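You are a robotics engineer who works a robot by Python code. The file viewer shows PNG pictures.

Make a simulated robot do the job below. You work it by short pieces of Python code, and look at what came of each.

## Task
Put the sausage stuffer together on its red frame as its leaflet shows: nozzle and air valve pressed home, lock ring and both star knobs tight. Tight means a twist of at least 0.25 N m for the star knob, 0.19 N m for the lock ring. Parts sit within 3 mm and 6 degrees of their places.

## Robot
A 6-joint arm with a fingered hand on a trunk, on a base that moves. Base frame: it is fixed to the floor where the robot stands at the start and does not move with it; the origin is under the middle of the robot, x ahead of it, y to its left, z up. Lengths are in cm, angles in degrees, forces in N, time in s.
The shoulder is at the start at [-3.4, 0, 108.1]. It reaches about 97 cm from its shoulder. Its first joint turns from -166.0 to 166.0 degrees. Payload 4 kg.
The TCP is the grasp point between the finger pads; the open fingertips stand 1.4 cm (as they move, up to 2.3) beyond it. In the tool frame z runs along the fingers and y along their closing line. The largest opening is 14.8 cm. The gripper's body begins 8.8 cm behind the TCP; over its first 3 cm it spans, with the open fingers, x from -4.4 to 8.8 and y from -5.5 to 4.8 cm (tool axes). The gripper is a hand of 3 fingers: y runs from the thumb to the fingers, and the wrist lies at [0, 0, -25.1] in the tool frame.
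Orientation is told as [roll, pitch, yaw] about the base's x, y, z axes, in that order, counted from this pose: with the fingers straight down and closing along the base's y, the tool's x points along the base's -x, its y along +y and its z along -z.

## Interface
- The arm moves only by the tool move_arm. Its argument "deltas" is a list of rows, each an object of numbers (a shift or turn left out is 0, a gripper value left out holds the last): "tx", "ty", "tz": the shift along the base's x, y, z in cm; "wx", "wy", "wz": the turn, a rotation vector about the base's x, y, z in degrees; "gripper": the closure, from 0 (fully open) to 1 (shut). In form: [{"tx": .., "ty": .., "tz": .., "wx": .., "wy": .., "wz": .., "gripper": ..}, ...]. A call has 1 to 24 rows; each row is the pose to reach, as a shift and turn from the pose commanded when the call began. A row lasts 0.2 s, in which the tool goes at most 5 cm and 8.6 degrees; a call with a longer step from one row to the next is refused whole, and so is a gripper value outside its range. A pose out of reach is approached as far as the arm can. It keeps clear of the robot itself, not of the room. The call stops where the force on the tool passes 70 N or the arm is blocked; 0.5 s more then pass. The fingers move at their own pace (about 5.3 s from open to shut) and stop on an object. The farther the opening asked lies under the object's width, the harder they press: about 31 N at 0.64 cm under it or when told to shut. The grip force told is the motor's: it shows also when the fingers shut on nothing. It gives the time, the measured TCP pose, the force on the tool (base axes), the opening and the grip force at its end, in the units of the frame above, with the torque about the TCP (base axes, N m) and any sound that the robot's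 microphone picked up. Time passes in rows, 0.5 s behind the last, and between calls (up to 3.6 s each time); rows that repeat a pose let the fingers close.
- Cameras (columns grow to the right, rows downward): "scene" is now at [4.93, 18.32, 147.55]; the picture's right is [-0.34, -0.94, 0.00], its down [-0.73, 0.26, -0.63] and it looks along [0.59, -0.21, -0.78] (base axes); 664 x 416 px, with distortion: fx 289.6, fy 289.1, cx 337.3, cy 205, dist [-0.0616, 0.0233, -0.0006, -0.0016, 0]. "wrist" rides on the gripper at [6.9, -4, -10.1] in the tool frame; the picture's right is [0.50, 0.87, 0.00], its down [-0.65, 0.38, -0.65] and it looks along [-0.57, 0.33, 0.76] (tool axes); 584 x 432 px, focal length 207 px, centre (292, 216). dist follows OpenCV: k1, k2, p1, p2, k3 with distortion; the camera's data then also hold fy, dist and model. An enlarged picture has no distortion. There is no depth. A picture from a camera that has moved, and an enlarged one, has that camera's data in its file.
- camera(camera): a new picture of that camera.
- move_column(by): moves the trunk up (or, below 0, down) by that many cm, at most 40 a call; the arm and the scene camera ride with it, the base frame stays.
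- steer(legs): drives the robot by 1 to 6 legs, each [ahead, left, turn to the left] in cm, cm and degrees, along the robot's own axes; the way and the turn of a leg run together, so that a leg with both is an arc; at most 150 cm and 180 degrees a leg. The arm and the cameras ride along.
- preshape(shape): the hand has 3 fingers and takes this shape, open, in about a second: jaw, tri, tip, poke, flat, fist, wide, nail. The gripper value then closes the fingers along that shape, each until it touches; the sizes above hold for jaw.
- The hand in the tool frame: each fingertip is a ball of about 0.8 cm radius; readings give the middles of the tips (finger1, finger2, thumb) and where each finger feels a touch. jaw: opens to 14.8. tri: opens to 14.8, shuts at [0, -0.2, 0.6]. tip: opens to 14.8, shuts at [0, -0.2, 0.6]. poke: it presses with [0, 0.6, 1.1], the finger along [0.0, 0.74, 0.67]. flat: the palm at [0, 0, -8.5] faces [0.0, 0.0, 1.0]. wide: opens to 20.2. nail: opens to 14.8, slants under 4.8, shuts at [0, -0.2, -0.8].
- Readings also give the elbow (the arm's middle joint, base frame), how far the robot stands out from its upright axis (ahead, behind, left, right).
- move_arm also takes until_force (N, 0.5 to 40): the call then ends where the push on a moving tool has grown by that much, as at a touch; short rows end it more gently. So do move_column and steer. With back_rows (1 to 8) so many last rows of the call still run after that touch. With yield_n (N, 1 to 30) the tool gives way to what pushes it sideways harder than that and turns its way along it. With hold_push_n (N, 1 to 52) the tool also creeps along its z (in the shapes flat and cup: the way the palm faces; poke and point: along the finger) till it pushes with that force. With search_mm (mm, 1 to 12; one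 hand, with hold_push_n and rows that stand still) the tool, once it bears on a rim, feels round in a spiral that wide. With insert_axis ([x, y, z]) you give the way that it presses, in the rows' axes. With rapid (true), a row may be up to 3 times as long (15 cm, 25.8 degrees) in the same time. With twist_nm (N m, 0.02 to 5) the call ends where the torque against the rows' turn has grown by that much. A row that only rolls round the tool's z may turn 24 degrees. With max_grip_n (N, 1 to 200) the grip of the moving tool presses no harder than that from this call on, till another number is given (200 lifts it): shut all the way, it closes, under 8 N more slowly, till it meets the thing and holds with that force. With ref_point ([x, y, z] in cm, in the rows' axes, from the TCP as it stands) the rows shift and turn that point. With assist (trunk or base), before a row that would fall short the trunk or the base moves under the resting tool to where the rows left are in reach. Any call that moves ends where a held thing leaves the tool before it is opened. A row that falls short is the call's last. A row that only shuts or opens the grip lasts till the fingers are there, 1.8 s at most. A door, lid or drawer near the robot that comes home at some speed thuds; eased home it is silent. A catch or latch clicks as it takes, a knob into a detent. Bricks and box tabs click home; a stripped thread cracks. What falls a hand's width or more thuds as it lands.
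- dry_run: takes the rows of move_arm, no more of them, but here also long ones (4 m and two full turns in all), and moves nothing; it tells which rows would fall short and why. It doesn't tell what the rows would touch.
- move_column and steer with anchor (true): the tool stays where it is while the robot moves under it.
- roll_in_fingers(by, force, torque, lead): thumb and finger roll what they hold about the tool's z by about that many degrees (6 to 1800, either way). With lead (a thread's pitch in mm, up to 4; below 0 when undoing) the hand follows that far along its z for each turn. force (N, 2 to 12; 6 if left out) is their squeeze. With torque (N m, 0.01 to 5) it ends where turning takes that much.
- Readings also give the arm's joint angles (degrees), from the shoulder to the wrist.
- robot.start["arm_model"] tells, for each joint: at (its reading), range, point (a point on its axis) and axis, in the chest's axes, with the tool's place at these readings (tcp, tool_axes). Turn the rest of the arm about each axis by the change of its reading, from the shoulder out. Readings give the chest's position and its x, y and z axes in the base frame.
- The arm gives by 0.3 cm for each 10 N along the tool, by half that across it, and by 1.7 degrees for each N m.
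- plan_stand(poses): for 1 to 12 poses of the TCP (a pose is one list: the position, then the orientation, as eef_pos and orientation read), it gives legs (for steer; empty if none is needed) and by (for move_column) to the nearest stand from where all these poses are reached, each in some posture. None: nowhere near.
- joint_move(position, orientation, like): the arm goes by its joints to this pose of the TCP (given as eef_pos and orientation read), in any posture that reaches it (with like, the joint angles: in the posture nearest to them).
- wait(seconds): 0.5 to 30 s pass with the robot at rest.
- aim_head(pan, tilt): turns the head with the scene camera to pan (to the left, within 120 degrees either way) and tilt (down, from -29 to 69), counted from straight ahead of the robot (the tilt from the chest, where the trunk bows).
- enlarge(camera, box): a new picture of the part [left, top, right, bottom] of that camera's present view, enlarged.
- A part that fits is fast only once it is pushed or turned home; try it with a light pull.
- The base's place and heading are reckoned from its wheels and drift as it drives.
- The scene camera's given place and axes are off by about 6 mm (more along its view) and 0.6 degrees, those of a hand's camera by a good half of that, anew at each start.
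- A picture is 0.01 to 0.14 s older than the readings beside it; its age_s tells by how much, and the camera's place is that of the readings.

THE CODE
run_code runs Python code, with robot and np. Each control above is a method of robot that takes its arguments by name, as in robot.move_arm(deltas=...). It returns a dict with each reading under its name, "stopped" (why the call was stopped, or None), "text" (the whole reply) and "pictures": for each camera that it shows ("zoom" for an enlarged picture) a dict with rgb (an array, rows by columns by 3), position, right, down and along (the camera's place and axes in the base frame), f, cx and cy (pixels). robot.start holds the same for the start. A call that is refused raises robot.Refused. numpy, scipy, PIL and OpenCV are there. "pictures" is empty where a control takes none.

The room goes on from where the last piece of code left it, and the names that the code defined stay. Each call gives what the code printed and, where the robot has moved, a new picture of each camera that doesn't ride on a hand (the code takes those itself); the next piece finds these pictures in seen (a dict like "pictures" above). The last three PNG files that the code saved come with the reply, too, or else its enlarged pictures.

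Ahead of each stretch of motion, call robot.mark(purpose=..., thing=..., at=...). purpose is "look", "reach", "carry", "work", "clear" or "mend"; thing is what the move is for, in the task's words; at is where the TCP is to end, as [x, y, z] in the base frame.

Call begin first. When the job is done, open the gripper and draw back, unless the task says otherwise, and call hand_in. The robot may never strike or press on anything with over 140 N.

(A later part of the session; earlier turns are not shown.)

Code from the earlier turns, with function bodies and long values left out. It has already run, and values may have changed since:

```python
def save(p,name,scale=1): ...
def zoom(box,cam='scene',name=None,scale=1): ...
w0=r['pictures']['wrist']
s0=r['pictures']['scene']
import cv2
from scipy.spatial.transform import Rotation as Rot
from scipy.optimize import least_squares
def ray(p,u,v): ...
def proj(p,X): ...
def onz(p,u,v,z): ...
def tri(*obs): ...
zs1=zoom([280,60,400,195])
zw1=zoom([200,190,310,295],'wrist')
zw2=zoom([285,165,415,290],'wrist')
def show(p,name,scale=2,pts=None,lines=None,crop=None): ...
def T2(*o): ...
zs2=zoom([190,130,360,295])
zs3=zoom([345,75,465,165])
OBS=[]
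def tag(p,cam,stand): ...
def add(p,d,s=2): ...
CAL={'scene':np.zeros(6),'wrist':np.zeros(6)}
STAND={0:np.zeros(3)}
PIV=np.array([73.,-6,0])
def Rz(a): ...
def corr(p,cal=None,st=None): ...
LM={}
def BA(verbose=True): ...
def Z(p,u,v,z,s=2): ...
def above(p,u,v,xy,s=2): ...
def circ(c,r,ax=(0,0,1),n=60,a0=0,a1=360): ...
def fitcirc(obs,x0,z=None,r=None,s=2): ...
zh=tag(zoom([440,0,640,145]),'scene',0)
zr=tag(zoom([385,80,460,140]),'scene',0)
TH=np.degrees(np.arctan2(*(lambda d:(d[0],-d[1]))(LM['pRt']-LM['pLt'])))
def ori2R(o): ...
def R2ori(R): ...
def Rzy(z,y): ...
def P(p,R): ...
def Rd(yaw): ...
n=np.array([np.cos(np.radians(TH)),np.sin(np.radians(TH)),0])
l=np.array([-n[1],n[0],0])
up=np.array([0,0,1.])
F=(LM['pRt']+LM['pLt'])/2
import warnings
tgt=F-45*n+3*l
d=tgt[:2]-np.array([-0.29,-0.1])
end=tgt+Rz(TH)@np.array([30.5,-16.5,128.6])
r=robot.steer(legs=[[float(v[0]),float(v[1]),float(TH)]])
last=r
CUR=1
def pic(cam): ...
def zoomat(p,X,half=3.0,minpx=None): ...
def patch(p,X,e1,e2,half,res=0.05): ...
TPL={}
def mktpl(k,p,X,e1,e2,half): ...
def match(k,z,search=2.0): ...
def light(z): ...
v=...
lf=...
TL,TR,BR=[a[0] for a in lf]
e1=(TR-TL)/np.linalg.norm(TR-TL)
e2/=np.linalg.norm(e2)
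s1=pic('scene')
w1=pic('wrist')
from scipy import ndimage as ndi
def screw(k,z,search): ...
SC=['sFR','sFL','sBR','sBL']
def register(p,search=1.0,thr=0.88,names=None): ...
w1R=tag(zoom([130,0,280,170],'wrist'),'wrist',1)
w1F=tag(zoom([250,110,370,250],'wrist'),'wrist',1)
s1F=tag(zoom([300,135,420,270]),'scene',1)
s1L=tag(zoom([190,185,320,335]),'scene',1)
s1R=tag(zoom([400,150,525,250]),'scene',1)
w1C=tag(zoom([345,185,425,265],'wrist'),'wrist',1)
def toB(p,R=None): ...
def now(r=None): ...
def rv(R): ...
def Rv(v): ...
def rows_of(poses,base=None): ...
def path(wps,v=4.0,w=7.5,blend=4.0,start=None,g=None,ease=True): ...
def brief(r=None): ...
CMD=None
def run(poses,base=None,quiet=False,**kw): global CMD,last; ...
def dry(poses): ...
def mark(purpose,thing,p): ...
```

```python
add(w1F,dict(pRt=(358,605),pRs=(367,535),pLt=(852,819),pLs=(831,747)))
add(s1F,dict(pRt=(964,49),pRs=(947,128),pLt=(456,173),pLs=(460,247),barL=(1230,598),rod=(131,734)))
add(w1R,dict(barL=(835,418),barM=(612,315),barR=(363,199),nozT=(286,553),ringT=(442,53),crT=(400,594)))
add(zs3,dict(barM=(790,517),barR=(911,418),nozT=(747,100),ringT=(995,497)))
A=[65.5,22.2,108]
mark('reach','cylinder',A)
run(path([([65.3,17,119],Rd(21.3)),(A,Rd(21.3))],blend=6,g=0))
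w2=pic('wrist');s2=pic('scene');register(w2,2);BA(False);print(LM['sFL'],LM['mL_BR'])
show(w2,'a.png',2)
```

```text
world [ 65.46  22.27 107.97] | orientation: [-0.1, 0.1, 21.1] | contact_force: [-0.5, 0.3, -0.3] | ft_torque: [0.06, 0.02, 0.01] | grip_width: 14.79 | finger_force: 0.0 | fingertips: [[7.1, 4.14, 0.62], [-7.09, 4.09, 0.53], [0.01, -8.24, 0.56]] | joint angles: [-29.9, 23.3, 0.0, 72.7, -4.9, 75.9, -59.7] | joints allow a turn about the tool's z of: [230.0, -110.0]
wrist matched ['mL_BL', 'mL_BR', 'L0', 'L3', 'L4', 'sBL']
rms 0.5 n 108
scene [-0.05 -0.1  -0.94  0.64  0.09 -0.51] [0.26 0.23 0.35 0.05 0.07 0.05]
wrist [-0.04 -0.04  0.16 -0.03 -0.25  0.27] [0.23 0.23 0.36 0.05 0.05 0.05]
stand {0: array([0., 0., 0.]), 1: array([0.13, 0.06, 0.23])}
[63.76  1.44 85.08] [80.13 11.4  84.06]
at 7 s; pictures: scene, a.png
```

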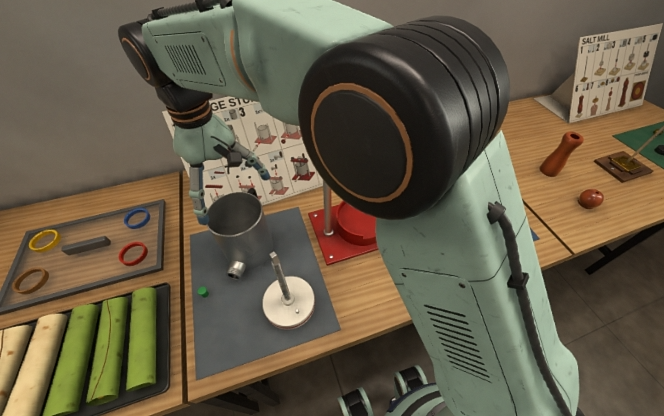

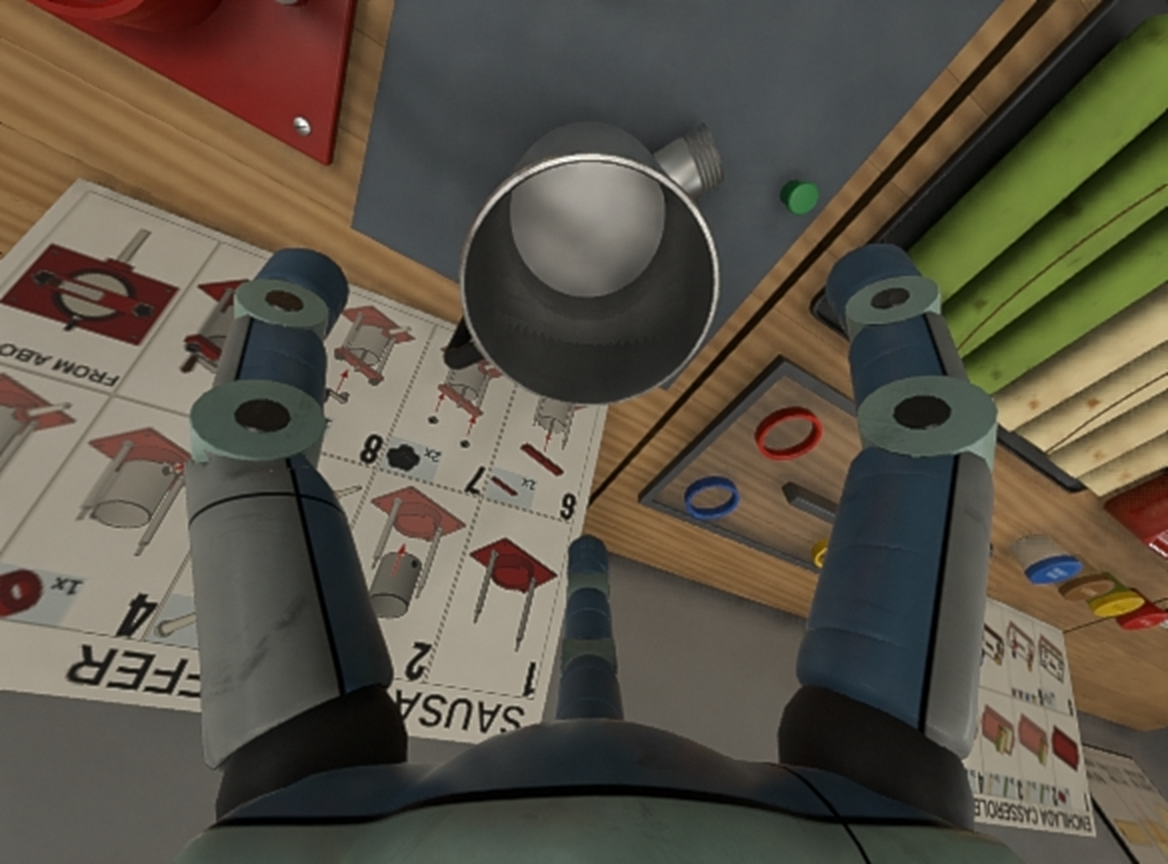

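```python
w2C=tag(zoom([210,45,420,210],'wrist'),'wrist',1)
def edgefit(pics,model,x0,search=6,iters=3,pol=0,prior=None):
    # model(x)->list of polylines (3D); finds strongest edge along normals
    x=np.array(x0,float);Q=[corr(p) for p in pics];G=[cv2.GaussianBlur(p['rgb'].astype(np.float32),(0,0),0.8) for p in pics]
    for it in range(iters):
        M=[];S=max(2,search/(1+it))
        for i,(q,g) in enumerate(zip(Q,G)):
            for j,L in enumerate(model(x,q)):
                uv=proj(q,L);t=np.gradient(uv,axis=0);t/=np.linalg.norm(t,axis=1)[:,None]+1e-9;nn=np.stack([t[:,1],-t[:,0]],1)
                s=np.arange(-S,S+.01,0.25);pts=uv[:,None]+s[None,:,None]*nn[:,None]-0.5
                pr=cv2.remap(g,pts[...,0].astype(np.float32),pts[...,1].astype(np.float32),cv2.INTER_CUBIC)
                gr=np.linalg.norm(pr[:,4:]-pr[:,:-4],axis=2);k=gr.argmax(1)
                ok=(gr.max(1)>5)&(k>0)&(k<gr.shape[1]-1)&(uv[:,0]>S+2)&(uv[:,1]>S+2)&(uv[:,0]<g.shape[1]-S-2)&(uv[:,1]<g.shape[0]-S-2)
                M.append((i,j,ok,uv+s[k+2][:,None]*nn,nn))
        def res(y):
            mods=[model(y,q) for q in Q]
            r=[((proj(Q[i],mods[i][j])-e)*nn).sum(1)[ok] for i,j,ok,e,nn in M]
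            return np.concatenate(r+[(y-np.array(x0))/(np.array(prior) if prior is not None else 3)])
        o=least_squares(res,x,loss='cauchy',f_scale=0.7);x=o.x
    return x,float(np.median(np.abs(o.fun)).round(2))
c,e=fitcirc([(zs2,[(386,152),(475,214),(628,112),(535,55),(420,199),(590,176)]),(zw2,[(400,743),(548,654),(658,715),(520,801)]),(w2,[(459,278),(719,278),(590,154),(590,404)])],[65,22,99,6]);print(c,e)
ci,e=edgefit([w2C,w1C,zw2,s1L],lambda x,q:[circ(x[:3],x[3])],[*c[:3],5.7],search=5);print(ci,e)
om=tri((corr(zs2),560/2,412/2),(corr(zw2),615/2,447/2))[0];d=om-ci[:3];d[2]=0;print(om,np.linalg.norm(d),np.degrees(np.arctan2(d[1],d[0])))
Ls=[circ(ci[:3],ci[3]),circ(om,1.7,d),circ(om,1.15,d),circ([ci[0],ci[1],LM['mL_BR'][2]],5.9)]
show(corr(w2C),'a.png',2,lines=Ls);show(corr(s1L),'b.png',2,lines=Ls)
```

```text
[65.91 22.32 99.    6.05] 0.234
[65.87 22.33 99.22  5.82] 0.26
[57.11 23.75 86.67] 8.877785602966181 170.80972141385982
at 7 s; pictures: a.png, b.png
```

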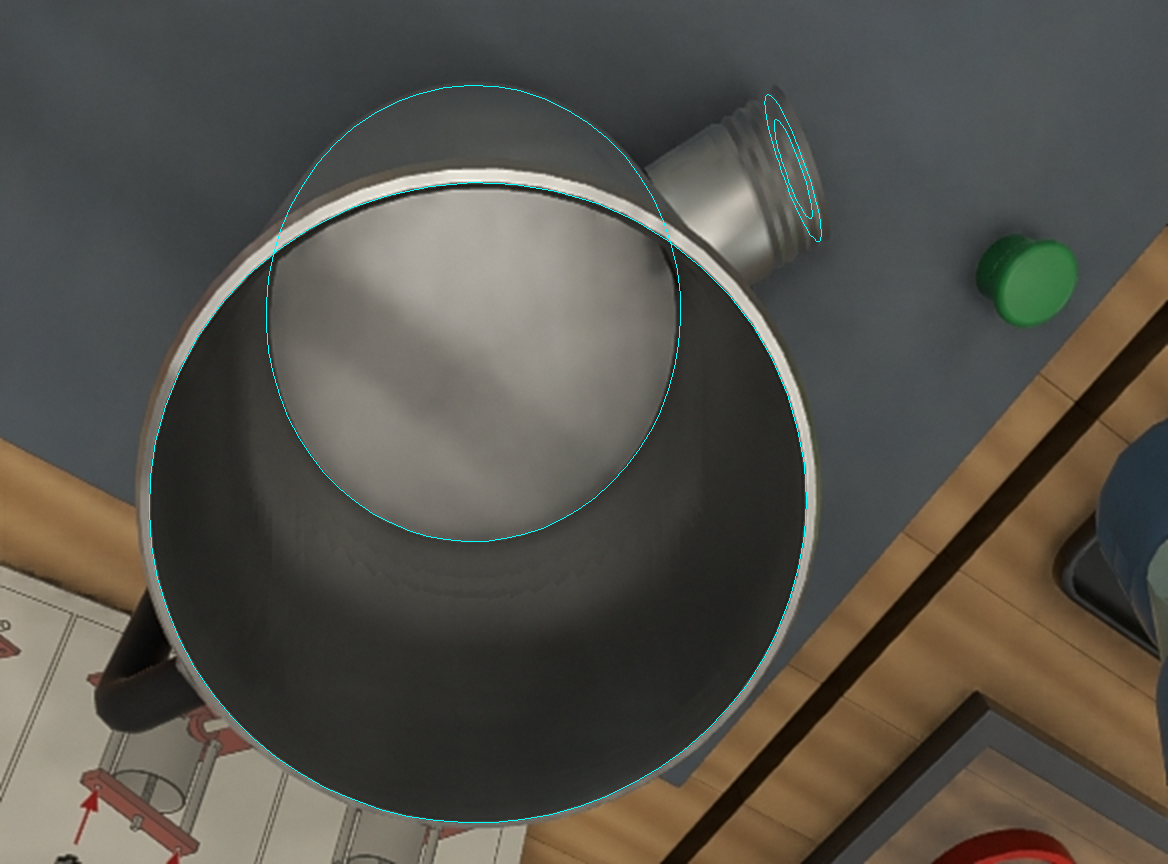

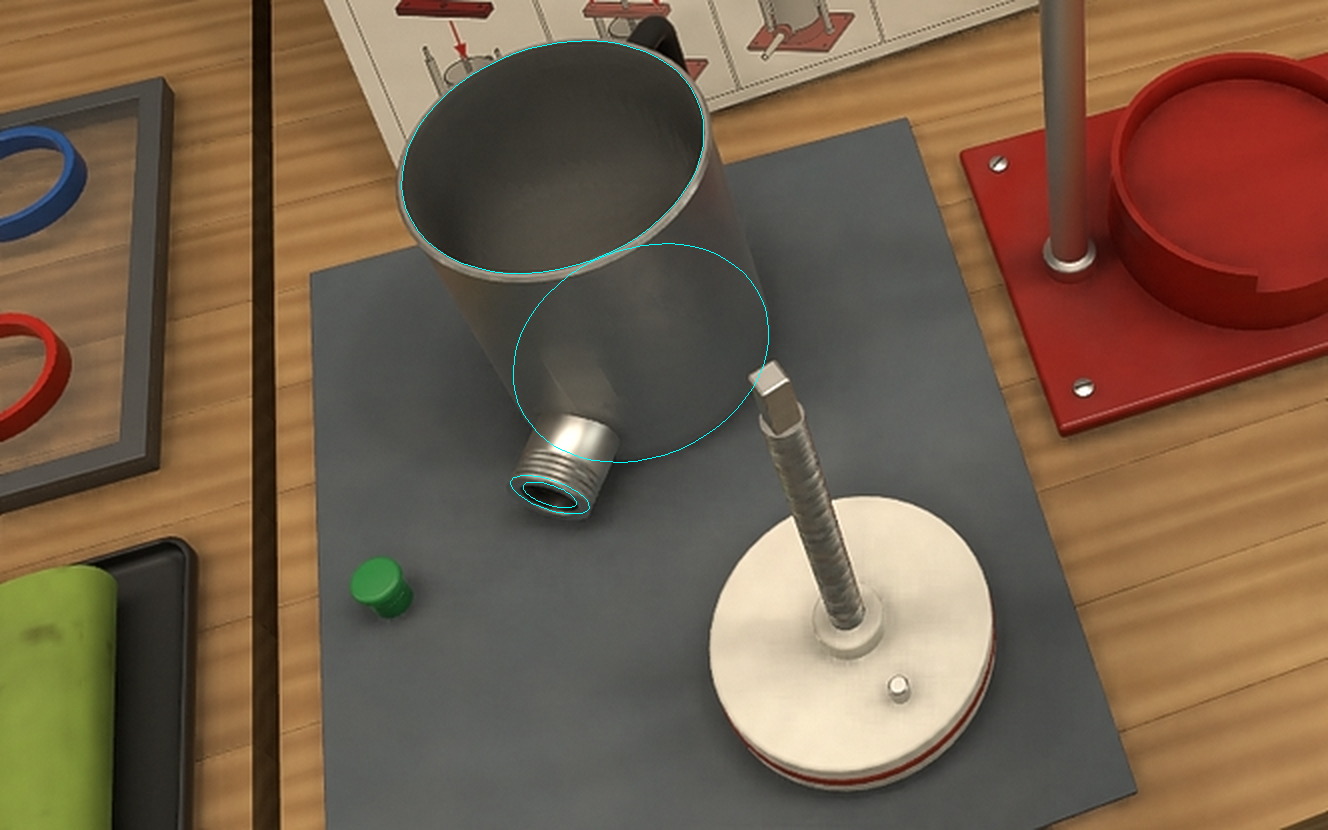

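```python
def toolray(p,u,v,pose=None):
    P_,R_=pose or now();o,d=ray(corr(p),u,v);return R_.T@(o-P_),R_.T@d
er=np.array([np.cos(np.radians(30)),np.sin(np.radians(30)),0]);et=np.array([-er[1],er[0],0])
P00=(np.array(robot.start['eef_pos']),ori2R(robot.start['orientation']))
for off in(0.85,0.95):
  for u,v in[(921,411),(889,298)]:
    o,d=toolray(w2,u/2,v/2);t=(-off-o@et)/(d@et);X=o+t*d;print('f1',off,round(X@er,2),round(X[2],2))
er2=np.array([-er[0],er[1],0]);et2=np.array([er[1],er[0],0])
for off,(u,v) in[(0.9,(250,208)),(0.85,(176,307)),(0,(412,70)),(0,(150,358))]:
    o,d=toolray(zh,u/1.6,v/1.6,P00);t=(off-o@et2)/(d@et2);X=o+t*d;print('f2',round(X@er2,2),round(X[2],2))
Ls=[P00[0]+circ([0,0,z],r_)@P00[1].T for z,r_ in[(-8.5,4.8),(-8.5,3.5)]]
show(corr(zh),'a.png',1.6,lines=Ls,pts=P00[0]+np.array(robot.start['fingertips'])@P00[1].T)
```

```text
f1 0.85 6.47 -4.82
f1 0.85 7.53 -1.79
f1 0.95 6.43 -4.9
f1 0.95 7.48 -1.93
f2 7.07 -4.7
f2 8.2 -1.46
f2 4.54 -8.5
f2 8.73 0.67
at 7 s; pictures: a.png
```

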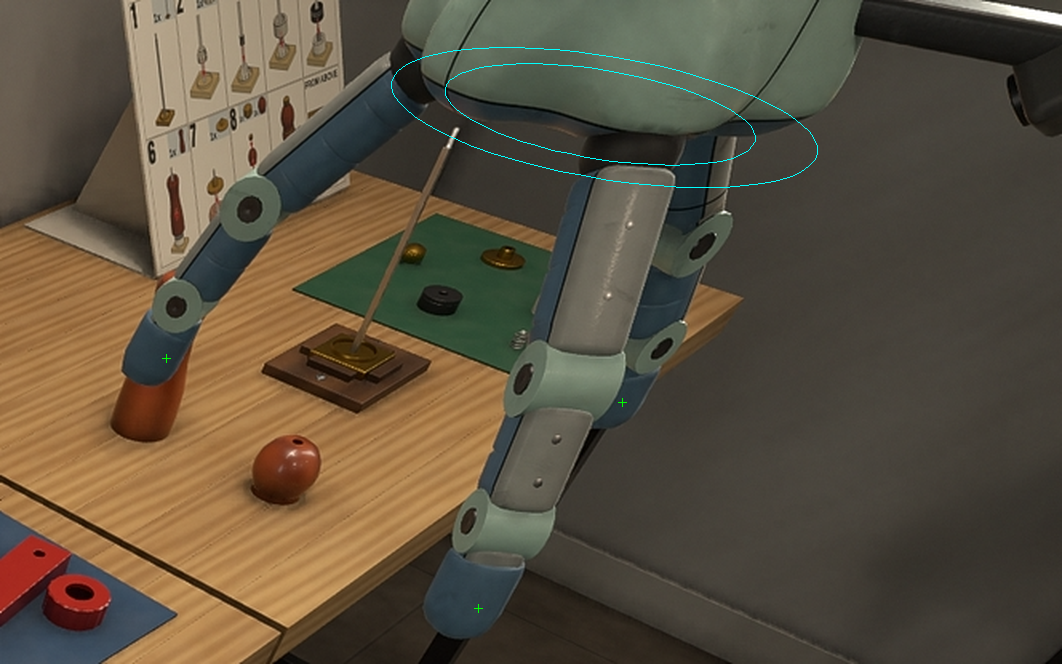

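```python
KNOWN=[]  # (pic, point in reported base frame, u, v, sigma cm)
tips0=P00[0]+np.array(robot.start['fingertips'])@P00[1].T
KNOWN+=[(light(zh),tips0[1],151/1.6,357/1.6,0.1),(light(zh),tips0[0],463/1.6,602/1.6,0.1)]
EXTRA=[]
def BA(verbose=False):
    views={}
    for p,k,u,v in OBS: views.setdefault(k,set()).add(tuple(np.round(p['position']/3)))
    names=[k for k in views if len(views[k])>1]
    for k in names:
        if k not in LM: LM[k]=tri(*[(corr(p),u,v) for p,kk,u,v in OBS if kk==k])[0]
    sts=[s for s in STAND if s!=1]
    x0=np.concatenate([CAL['scene'],CAL['wrist']]+[STAND[s] for s in sts]+[LM[k] for k in names])
    obs=[o for o in OBS if o[1] in names]
    Pp=np.array([o[0]['position'] for o in obs]);Rr=np.array([np.stack([o[0]['right'],o[0]['down'],o[0]['along']],1) for o in obs])
    xy=np.array([(lambda d,R:(d@R)[:2]/(d@R)[2])(ray(o[0],o[2],o[3])[1],R) for o,R in zip(obs,Rr)])
    ic=np.array([o[0]['cam']=='wrist' for o in obs]).astype(int);allst=sorted(STAND);ist=np.array([allst.index(o[0]['stand']) for o in obs]);il=np.array([names.index(o[1]) for o in obs])
    def unpack(x):
        cal={'scene':x[:6],'wrist':x[6:12]};st={1:np.zeros(3)}
        for i,s in enumerate(sts): st[s]=x[12+3*i:15+3*i]
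        b=12+3*len(sts);return cal,st,{k:x[b+3*i:b+3*i+3] for i,k in enumerate(names)}
    def res(x):
        cal,st,L=unpack(x);X=x[12+3*len(sts):].reshape(-1,3)[il]
        S=np.array([st[s] for s in allst])[ist];Q=np.array([Rz(st[s][2]) for s in allst])[ist]
        Xb=np.einsum('nji,nj->ni',Q,X-PIV-S*[1,1,0])+PIV
        C=x[:12].reshape(2,6);RC=Rot.from_rotvec(np.radians(C[:,3:])).as_matrix()[ic]
        c=np.einsum('nji,nj->ni',RC,np.einsum('nji,nj->ni',Rr,Xb-Pp)-C[ic,:3]);dist=np.linalg.norm(c,axis=1)
        r=list(((c[:,:2]/c[:,2:]-xy)*(c[:,2]/dist/np.hypot(0.0008,0.04/dist))[:,None]).ravel())
        r+=list(cal['scene']/[.5,.5,.8,.5,.5,.5])+list(cal['wrist']/[.25,.25,.4,.3,.3,.3])+[(cal['wrist'][0]+0.04)/0.06]
        for s in sts: r+=list(st[s]/[3,3,3])
        for grp in ([k for k in names if k.startswith('m')],[k for k in names if k in SC],['pRt','pLt'],['pRs','pLs']):
            z=np.array([L[k][2] for k in grp]);r+=list((z-z.mean())/0.03)
        for a,b in(('pRt','pRs'),('pLt','pLs')): r+=list((L[a]-L[b])[:2]/0.02)
        for p,Xk,u,v,sg in KNOWN:
            q=corr(p,cal,{p['stand']:np.zeros(3)});r+=list((proj(q,Xk)[0]-[u,v])/p['f']*((Xk-q['position'])@q['along'])/sg)
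        for f in EXTRA: r+=list(f(L,cal,st))
        return np.array(r)
    s=least_squares(res,x0,loss='soft_l1',f_scale=2);cal,st,L=unpack(s.x)
    CAL.update(cal);STAND.update(st);LM.update(L)
    sd=np.sqrt(np.diag(np.linalg.inv(s.jac.T@s.jac)))
    e=s.fun[:2*len(obs)].reshape(-1,2);print('rms',np.sqrt((e**2).mean()).round(2),'n',len(obs))
    print('scene',cal['scene'],sd[:3]);print('wrist',cal['wrist'],sd[6:9]);print('stand',st)
    for o,ee in zip(obs,e):
        if np.abs(ee).max()>3: print('  outlier',o[0]['cam'],o[0]['position'],o[1],ee)
    global F,TH,n,l,ZM
    Fs=np.mean([LM[k] for k in SC],0);Fp=(LM['pRt']+LM['pLt'])/2;F=(Fs+Fp)/2;F[2]=0
    d=LM['sFR']+LM['sBR']-LM['sFL']-LM['sBL'];TH=np.degrees(np.arctan2(d[0],-d[1]));n=Rz(TH)[:,0];l=Rz(TH)[:,1];ZM=np.mean([LM[k][2] for k in names if k[0]=='m'])
    print('F',Fs,Fp,'TH',round(TH,2),'ZM',round(ZM,2))
    if verbose:
        for k in names: print(k,L[k])
BA()
ci,e=edgefit([w2C,w1C,zw2,s1L],lambda x,q:[circ(x[:3],x[3])],[*fitcirc([(zs2,[(386,152),(475,214),(628,112),(535,55)]),(zw2,[(400,743),(548,654),(658,715),(520,801)]),(w2C,[(150,503),(478,183),(806,500),(478,822)])],ci)[0][:3]+[0,0,.1],5.82],search=5);print(ci,e,now()[0])
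```

```text
rms 0.42 n 108
scene [ 0.27  0.07 -1.16  0.63  0.09 -0.5 ] [0.11 0.08 0.1 ]
wrist [-0.04 -0.31 -0.14 -0.02 -0.25  0.29] [0.06 0.09 0.09]
stand {1: array([0., 0., 0.]), 0: array([-0.04, -0.17, -0.22])}
F [73.53 -6.63 85.13] [ 73.57  -6.6  109.92] TH 20.49 ZM 84.12
[65.59 21.98 99.28  5.82] 0.25 [ 65.74  22.03 107.97]
at 7 s; pictures: none, as the robot has not moved
```

```python
G=np.array([ci[0],ci[1],98.4]);Rg=Rd(21.1)
mark('reach','cylinder',G)
run(path([(G,Rg)],v=3)+[(G,Rg,0.3)],max_grip_n=25)
w3=pic('wrist');show(w3,'a.png',1.5)
```

```text
world [65.39 21.87 98.5 ] | orientation: [-0.2, 0.1, 21.1] | contact_force: [1.5, 1.6, 0.6] | ft_torque: [-0.07, -0.03, 0.0] | grip_width: 11.45 | finger_force: 25.4 | fingertips: [[5.51, 3.06, 0.63], [-5.85, 3.37, 0.64], [0.05, -6.4, 0.72]] | touch: [[5.12, 2.91, 0.62], [-5.42, 3.02, 0.56], [-0.01, -5.84, 0.51]] | joint angles: [-29.2, 27.1, 0.0, 82.7, -5.4, 62.2, -59.1] | joints allow a turn about the tool's z of: [230.0, -110.0]
at 9 s; pictures: scene, a.png
```

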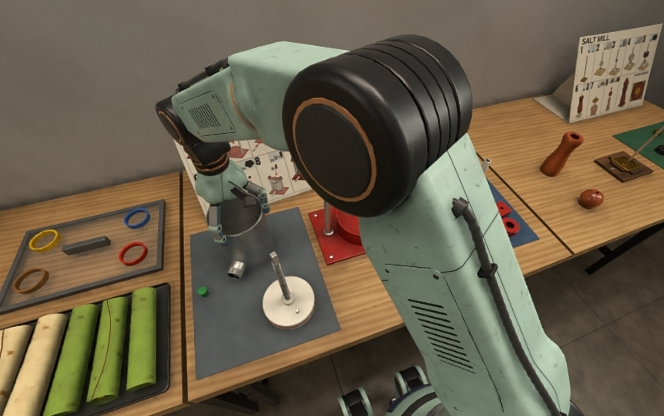

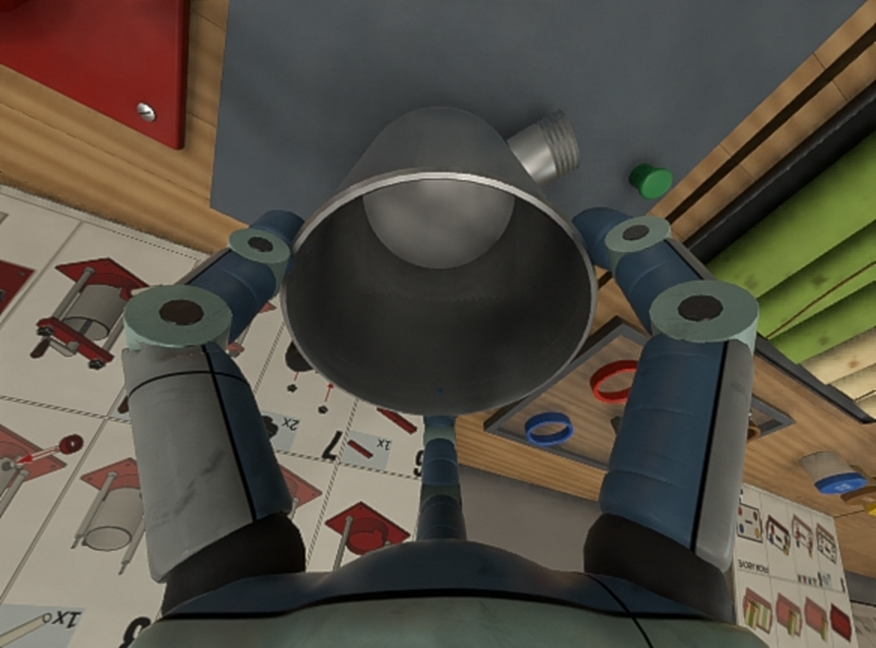

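```python
p,R=now();Rp=Rd(21.1+(180+TH-171.1));off=Rp@np.array([-0.18,0.15,0])
T=F-off+up*107
mark('carry','cylinder',F-off+up*102.6)
ps=path([([p[0],p[1]-1,128],Rd(26)),(F-off+up*128.5,Rp),(T,Rp)],blend=4,v=3.8);print(len(ps));dry(ps)
run(ps)
w4=pic('wrist');show(w4,'a.png',2)
```

```text
23
every row is in reach
fingertips at the last pose, as now bent (base frame): [[67.8, -9.1, 106.4], [74.9, -0.2, 106.4], [78.7, -10.9, 106.3]]
world [ 73.86  -6.87 106.94] | orientation: [0.1, -0.2, 50.0] | contact_force: [0.2, 0.4, -6.3] | ft_torque: [-0.04, 0.02, 0.0] | grip_width: 11.39 | finger_force: 24.3 | fingertips: [[5.62, 3.04, 0.56], [-5.63, 3.32, 0.57], [0.05, -6.4, 0.72]] | touch: [[5.15, 2.83, 0.61], [-5.39, 3.04, 0.57], [-0.04, -6.01, 0.33]] | joint angles: [4.5, 8.6, 0.0, 95.8, 1.0, 66.1, -124.5] | joints allow a turn about the tool's z of: [290.0, -40.0]
at 14 s; pictures: scene, a.png
```

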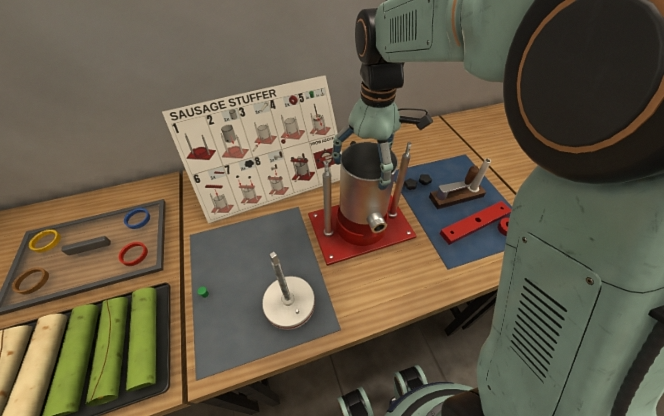

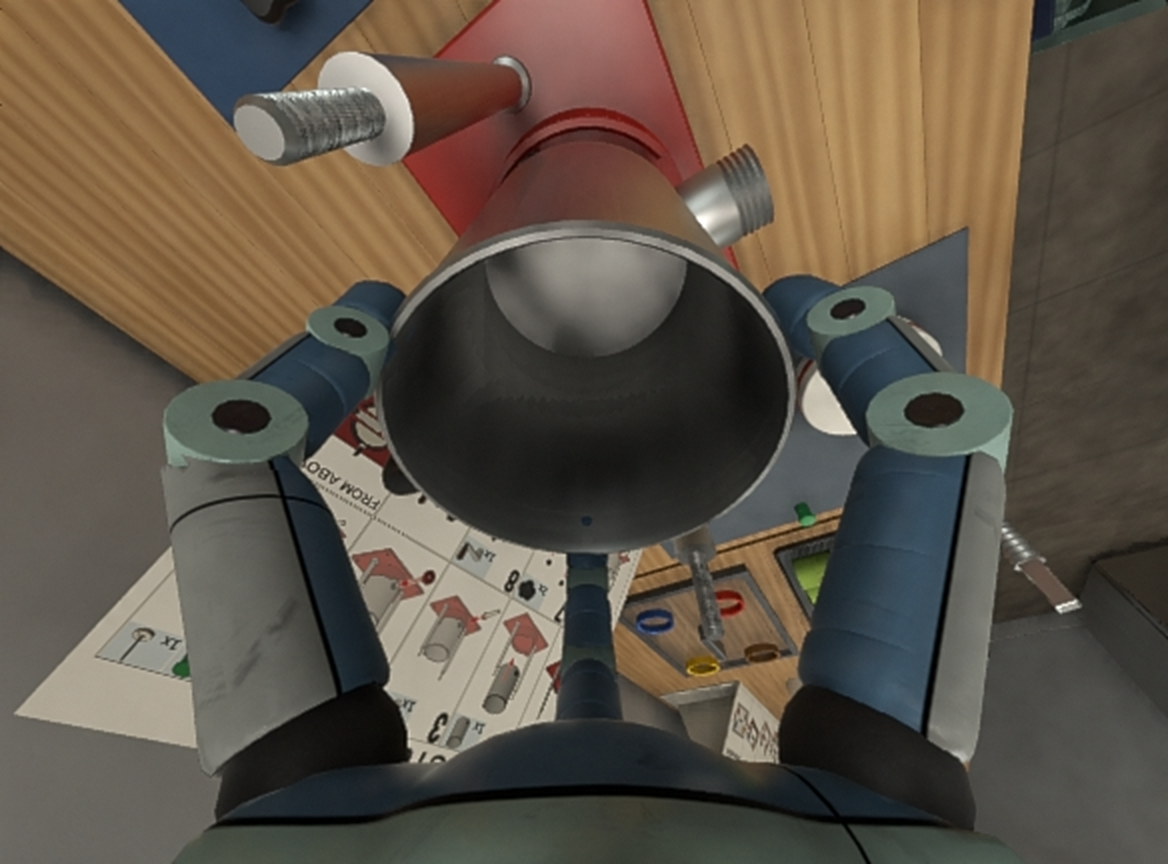

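```python
add(w4,dict(pRt=(259,132),pRs=(368,108)))
register(w4);BA()
w4C=tag(zoom([185,45,400,280],'wrist'),'wrist',1);s4F=tag(zoom([300,135,420,270]),'scene',1)
cr,e=fitcirc([(w1F,[(426,385),(738,378),(572,517),(585,242)]),(s1F,[(518,485),(834,498),(665,366),(640,611)])],[73,-6,89,7]);print('cradle top',cr,e)
cf,e=edgefit([w1F,s1F,zs1,zw1],lambda x,q:[circ(x[:3],x[3],a0=(a:=np.degrees(np.arctan2(*(F-q['position'])[1::-1])))-80,a1=a+80)],[F[0],F[1],88.2,6.1],search=6);print('cradle floor',cf,e)
p,R=now();c0=p+R@np.array([-0.15,0.05,-0.75])
def sil(c0,c1,r0,r1,q,k=14):
    ax=(c1-c0)/np.linalg.norm(c1-c0);v=q['position']-c0;v=v-ax*(v@ax);D=np.linalg.norm(v);v/=D;s=np.cross(ax,v);out=[]
    for sg in(1,-1):
        cs=r0/D;dirn=v*cs+sg*s*np.sqrt(max(0,1-cs*cs));t=np.linspace(0,1,k)[:,None];out.append(c0+t*(c1-c0)+dirn*(r0+t*(r1-r0)))
    return out
def mcyl(x,q):
    ax=np.array([x[3],x[4],15.1]);ax/=np.linalg.norm(ax);a=np.degrees(np.arctan2(*(q['position']-x[:3])[1::-1]));h=70 if q['cam']=='scene' else 35
    return [circ(x[:3],5.82,ax),circ(x[:3]-15.13*ax,x[5],ax,a0=a-h,a1=a+h)]+sil(x[:3]-ax*3,x[:3]-14*ax,x[5],x[5],q)
cy,e=edgefit([w4C,s4F],mcyl,[*c0,0,0,5.95],search=5);print(cy,e,'bottom',cy[:3]-[cy[3],cy[4],15.13],'tcp',p)
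b=cy[:3]-[cy[3],cy[4],15.13]
Ls=[circ(b+up*2.6-n*9,1.8,n),circ(b+up*2.6-n*9,1.2,n),circ(cr[:3],cr[3])]
show(corr(s4F),'a.png',2,lines=mcyl(cy,corr(s4F))+Ls);show(corr(w4C),'b.png',1.5,lines=mcyl(cy,corr(w4C))+Ls)
```

```text
wrist matched ['mL_FR', 'L3']
rms 0.46 n 112
scene [ 0.28  0.04 -1.11  0.63  0.08 -0.5 ] [0.1  0.07 0.08]
wrist [-0.06 -0.27 -0.09 -0.01 -0.28  0.28] [0.05 0.08 0.07]
stand {1: array([0., 0., 0.]), 0: array([-0.05, -0.14, -0.21])}
F [73.61 -6.62 85.1 ] [ 73.63  -6.59 109.92] TH 20.5 ZM 84.06
cradle top [73.59 -6.64 89.42  6.66] 0.052
cradle floor [73.61 -6.61 87.93  6.11] 0.25
[ 73.9   -6.73 107.71   0.08  -0.06   5.97] 0.28 bottom [73.82 -6.67 92.58] tcp [ 73.86  -6.87 106.94]
at 14 s; pictures: a.png, b.png
```

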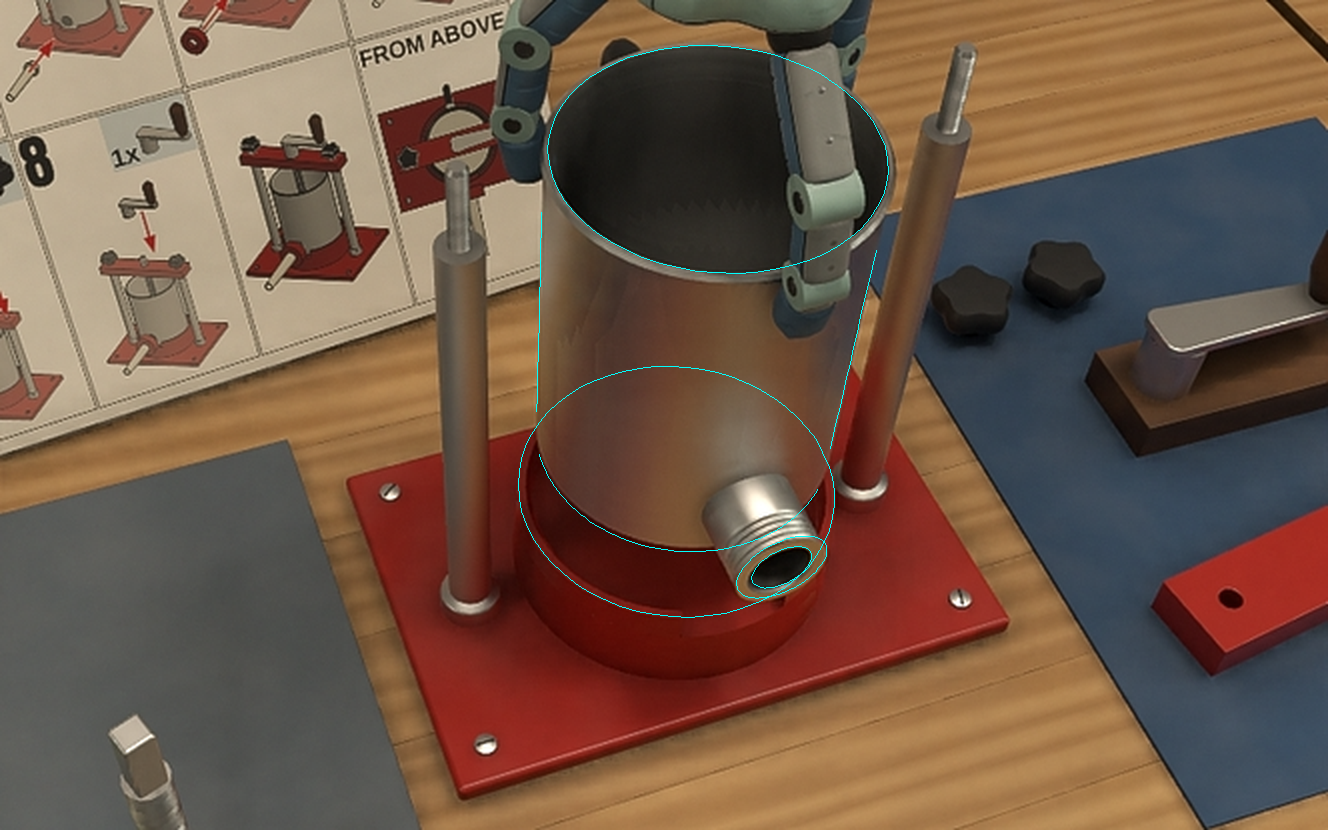

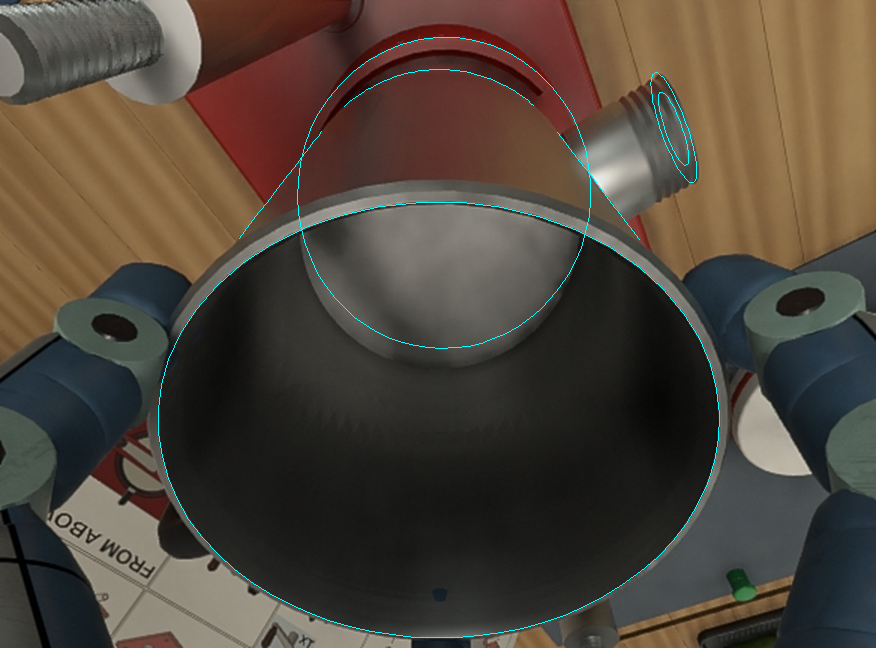

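```python
p,R=now();d=np.array([-0.21,0.06,0])
ps=[(p+d+up*z,R) for z in(-1,-2,-2.6,-3,-3.4,-3.8,-4.2,-4.5,-4.7,-4.9,-5.1,-5.3)]
run(ps,until_force=9)
s5=tag(zoom([300,135,420,270]),'scene',1);show(corr(s5),'a.png',1.5,lines=[circ(F+up*103.06,5.82)])
```

```text
world [ 73.44  -6.82 102.23] | orientation: [0.2, -0.2, 50.5] | contact_force: [-0.9, -0.1, -4.0] | ft_torque: [-0.07, -0.01, 0.04] | grip_width: 11.34 | finger_force: 25.4 | fingertips: [[5.53, 3.05, 0.56], [-5.75, 3.11, 0.61], [0.01, -6.48, 0.71]] | touch: [[5.17, 2.8, 0.52], [-5.47, 3.03, 0.61], [-0.01, -6.08, 0.3]] | joint angles: [4.3, 10.9, 0.0, 100.8, 1.2, 58.9, -124.8] | joints allow a turn about the tool's z of: [290.0, -40.0] | stopped in row 12: the force on the tool changed by as much as was asked; the commanded pose now lies on the row's line, as far along as the tool got
at 18 s; pictures: scene, a.png
```

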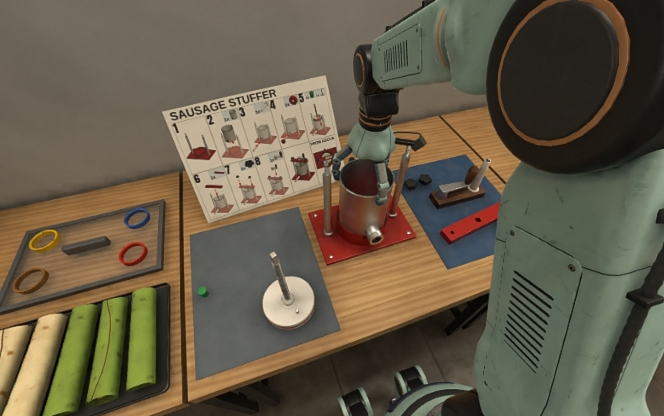

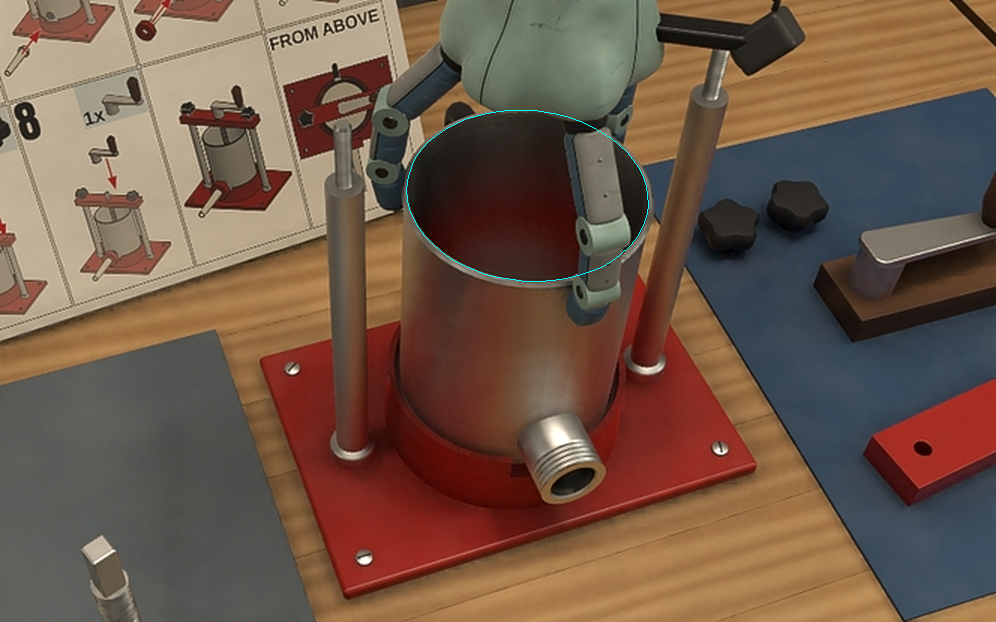

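```python
print('nozT',LM['nozT'],'ring',LM['ringT'],'bar',LM['barL'],LM['barM'],LM['barR'])
crT=tri((corr(w1R),200,297),(corr(zr),461/2,171/2));print('crank handle top',crT);crT=crT[0]
d=crT-LM['nozT'];azh=np.degrees(np.arctan2(d[1],d[0]));print(np.linalg.norm(d[:2]),azh,azh-TH)
AM=robot.start['arm_model']
def fk(q):
    p=np.array(AM['tcp'],float);R=np.array(AM['tool_axes']).T
    for i in range(6,-1,-1):
        a=np.array(AM['axis'][i])
        if not a.any(): continue
        Q=Rv(a*(q[i]-AM['at'][i]));c=np.array(AM['point'][i]);p=Q@(p-c)+c;R=Q@R
    return p,R
def ik(p,R,q0,shift=np.zeros(3)):
    pb,Rb=toB(np.array(p)-shift,R);C=np.array(last['chest axes']).T;pc=C.T@(pb-last['chest position']);Rc=C.T@Rb
    f=lambda q:np.concatenate([fk(q)[0]-pc,rv(fk(q)[1]@Rc.T)*0.3,[q[2]]])
    o=least_squares(f,np.array(q0,float));return o.x.round(1),round(float(np.abs(o.fun).max()),2)
Rn=Rd(azh+120-210);N0=LM['nozT'].copy();A=np.array([N0[0],N0[1],103.5])
print(ik(A,Rn,last['joint angles']))
p,R=now()
mark('clear','cylinder',p+up*13)
run([(p,R,0.03)]+[(p+up*z,R,0.03) for z in(1.5,4.5,8.3,12)],quiet=True)
mark('reach','nozzle',[N0[0],N0[1],89])
ps=path([(A+up*12,Rn),(A,Rn)],blend=7,g=0.70,v=3.5,start=CMD)
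run(ps,base=CMD)
w6=pic('wrist');show(w6,'a.png',1.5)
```

```text
nozT [ 86.12 -40.08  97.49] ring [ 73.07 -46.68  86.38] bar [ 70.48 -30.25  86.3 ] [ 74.74 -38.39  86.24] [ 79.01 -46.54  86.25]
crank handle top (array([ 85.12, -37.02,  96.04]), [0.05, 0.05])
3.2240359009788024 108.08266235695926 87.58673656001545
(array([  41.4,   33.9,   -0. ,   63.9,    6.5,   75.2, -130.2]), 0.0)
world [ 86.21 -40.01 103.42] | orientation: [0.2, 0.0, 18.0] | contact_force: [0.0, -0.1, -0.3] | ft_torque: [0.03, 0.0, 0.01] | grip_width: 4.47 | finger_force: 0.0 | fingertips: [[2.52, 1.53, 0.61], [-2.65, 1.5, 0.67], [0.05, -3.01, 0.6]] | joint angles: [41.4, 34.2, 0.0, 63.5, 6.6, 75.5, -130.2] | joints allow a turn about the tool's z of: [300.0, -40.0]
at 24 s; pictures: scene, a.png
```

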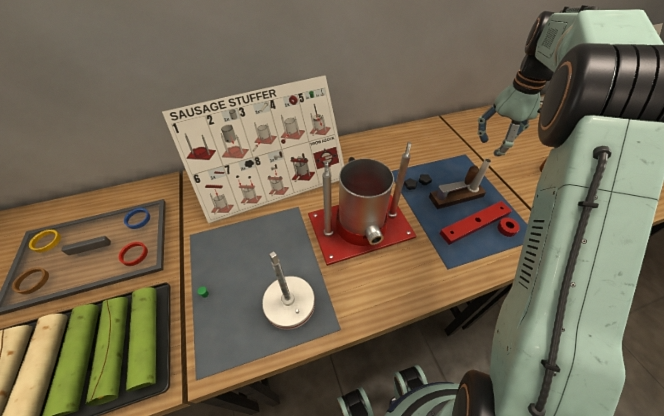

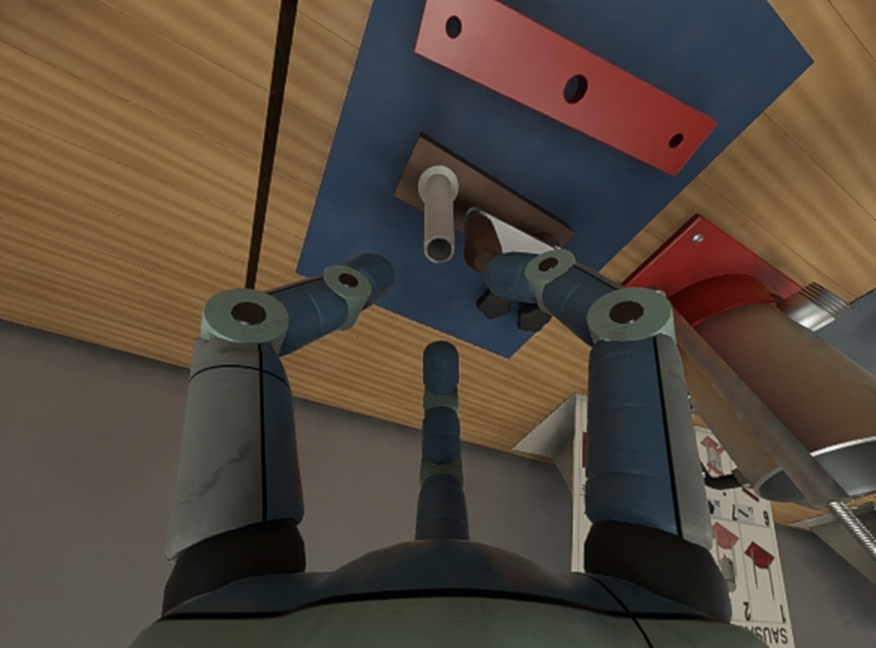

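```python
register(w6);w6B=tag(zoom([255,0,490,190],'wrist'),'wrist',1)
add(w6,dict(nozT=(439,249),barL=(676,140.5),barM=(575.5,89),barR=(454,27)),1.5);BA()
x,e=edgefit([w6B,w1R,s1R],lambda x,q:[circ(x[:3],x[3],n=30)],[*LM['nozT'],0.72],search=3);print('nozzle bore',x,e);N0=x[:3]
def far(q,c,h=80):
    a=np.degrees(np.arctan2(*(np.array(c)-q['position'])[1::-1]));return dict(a0=a-h,a1=a+h)
def near(q,c,h=80):
    a=np.degrees(np.arctan2(*(q['position']-np.array(c))[1::-1]));return dict(a0=a-h,a1=a+h)
blk=tri((corr(w6),420/1.5,136/1.5),(corr(w1R),358/2,387/2),(corr(zs3),782/2,354/2));print('block corner',blk)
p,R=now();G=np.array([N0[0],N0[1],90.5])
run(path([(G,Rn)],v=3,g=0.72),base=((p+CMD[0])/2,CMD[1]),quiet=True)
run([(G-up*z,Rn) for z in np.arange(0.3,2.5,0.25)],base=CMD,until_force=2.5)
w7=pic('wrist');show(w7,'a.png',1.5)
```

```text
wrist matched ['sFR', 'mR_BL', 'mR_FL']
rms 0.45 n 119
scene [ 0.28  0.04 -1.1   0.63  0.08 -0.5 ] [0.08 0.07 0.08]
wrist [-0.06 -0.27 -0.1   0.   -0.3   0.28] [0.05 0.08 0.07]
stand {1: array([0., 0., 0.]), 0: array([-0.05, -0.14, -0.22])}
F [73.62 -6.63 85.08] [ 73.63  -6.59 109.91] TH 20.5 ZM 84.04
nozzle bore [ 86.22 -40.11  97.48   0.7 ] 0.28
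block corner (array([ 84.81, -43.75,  86.3 ]), [0.01, 0.04, 0.04])
world [ 86.31 -40.08  88.47] | orientation: [0.2, 0.0, 18.0] | contact_force: [-0.5, -1.6, 2.2] | ft_torque: [0.03, 0.02, -0.03] | grip_width: 4.26 | finger_force: 0.0 | fingertips: [[2.49, 1.5, 0.59], [-2.6, 1.48, 0.5], [-0.03, -2.98, 0.56]] | joint angles: [39.9, 42.5, 0.0, 73.3, 7.4, 57.3, -131.0] | joints allow a turn about the tool's z of: [300.0, -40.0] | stopped in row 9: the force on the tool changed by as much as was asked; the commanded pose now lies on the row's line, as far along as the tool got
at 28 s; pictures: scene, a.png
```

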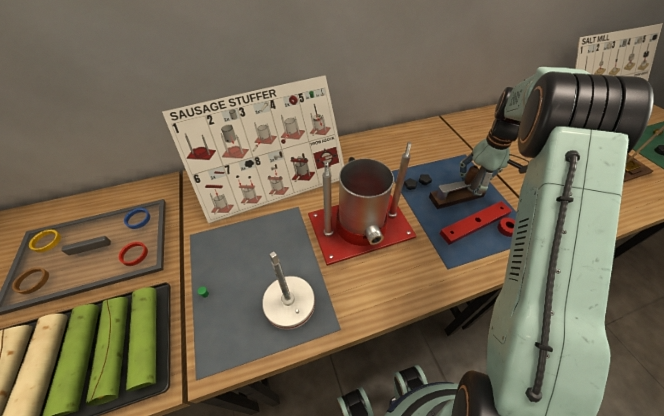

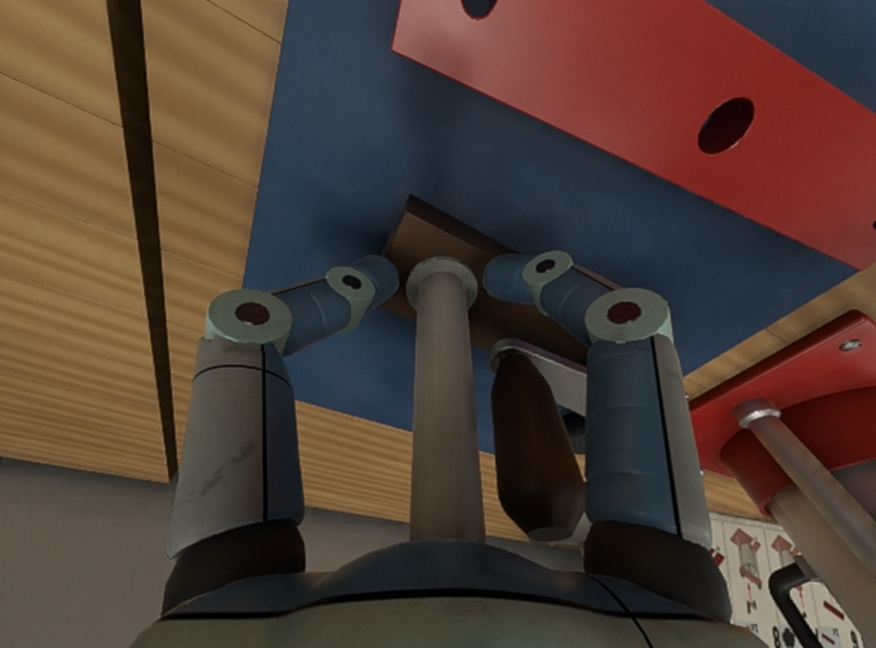

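```python
w7B=tag(zoom([200,100,420,380],'wrist'),'wrist',1)
p,R=now();mark('reach','nozzle',p)
run([(p,R,1.0)],max_grip_n=20)
```

```text
world [ 86.31 -40.08  88.44] | orientation: [0.2, 0.0, 18.0] | contact_force: [-0.6, 0.1, 0.8] | mean force: [-0.07, -0.04, 0.91] | ft_torque: [-0.05, 0.02, -0.02] | grip_width: 1.73 | finger_force: 13.7 | fingertips: [[1.31, 0.82, 0.57], [-1.37, 0.87, 0.52], [0.05, -1.51, 0.45]] | touch: [[0.86, 0.5, 0.66], [-1.0, 0.44, 0.44], [-0.07, -1.03, 0.63]] | joint angles: [39.9, 42.5, 0.0, 73.3, 7.4, 57.3, -131.0] | joints allow a turn about the tool's z of: [300.0, -40.0]
at 30 s; pictures: scene, 138_zoom.png
```

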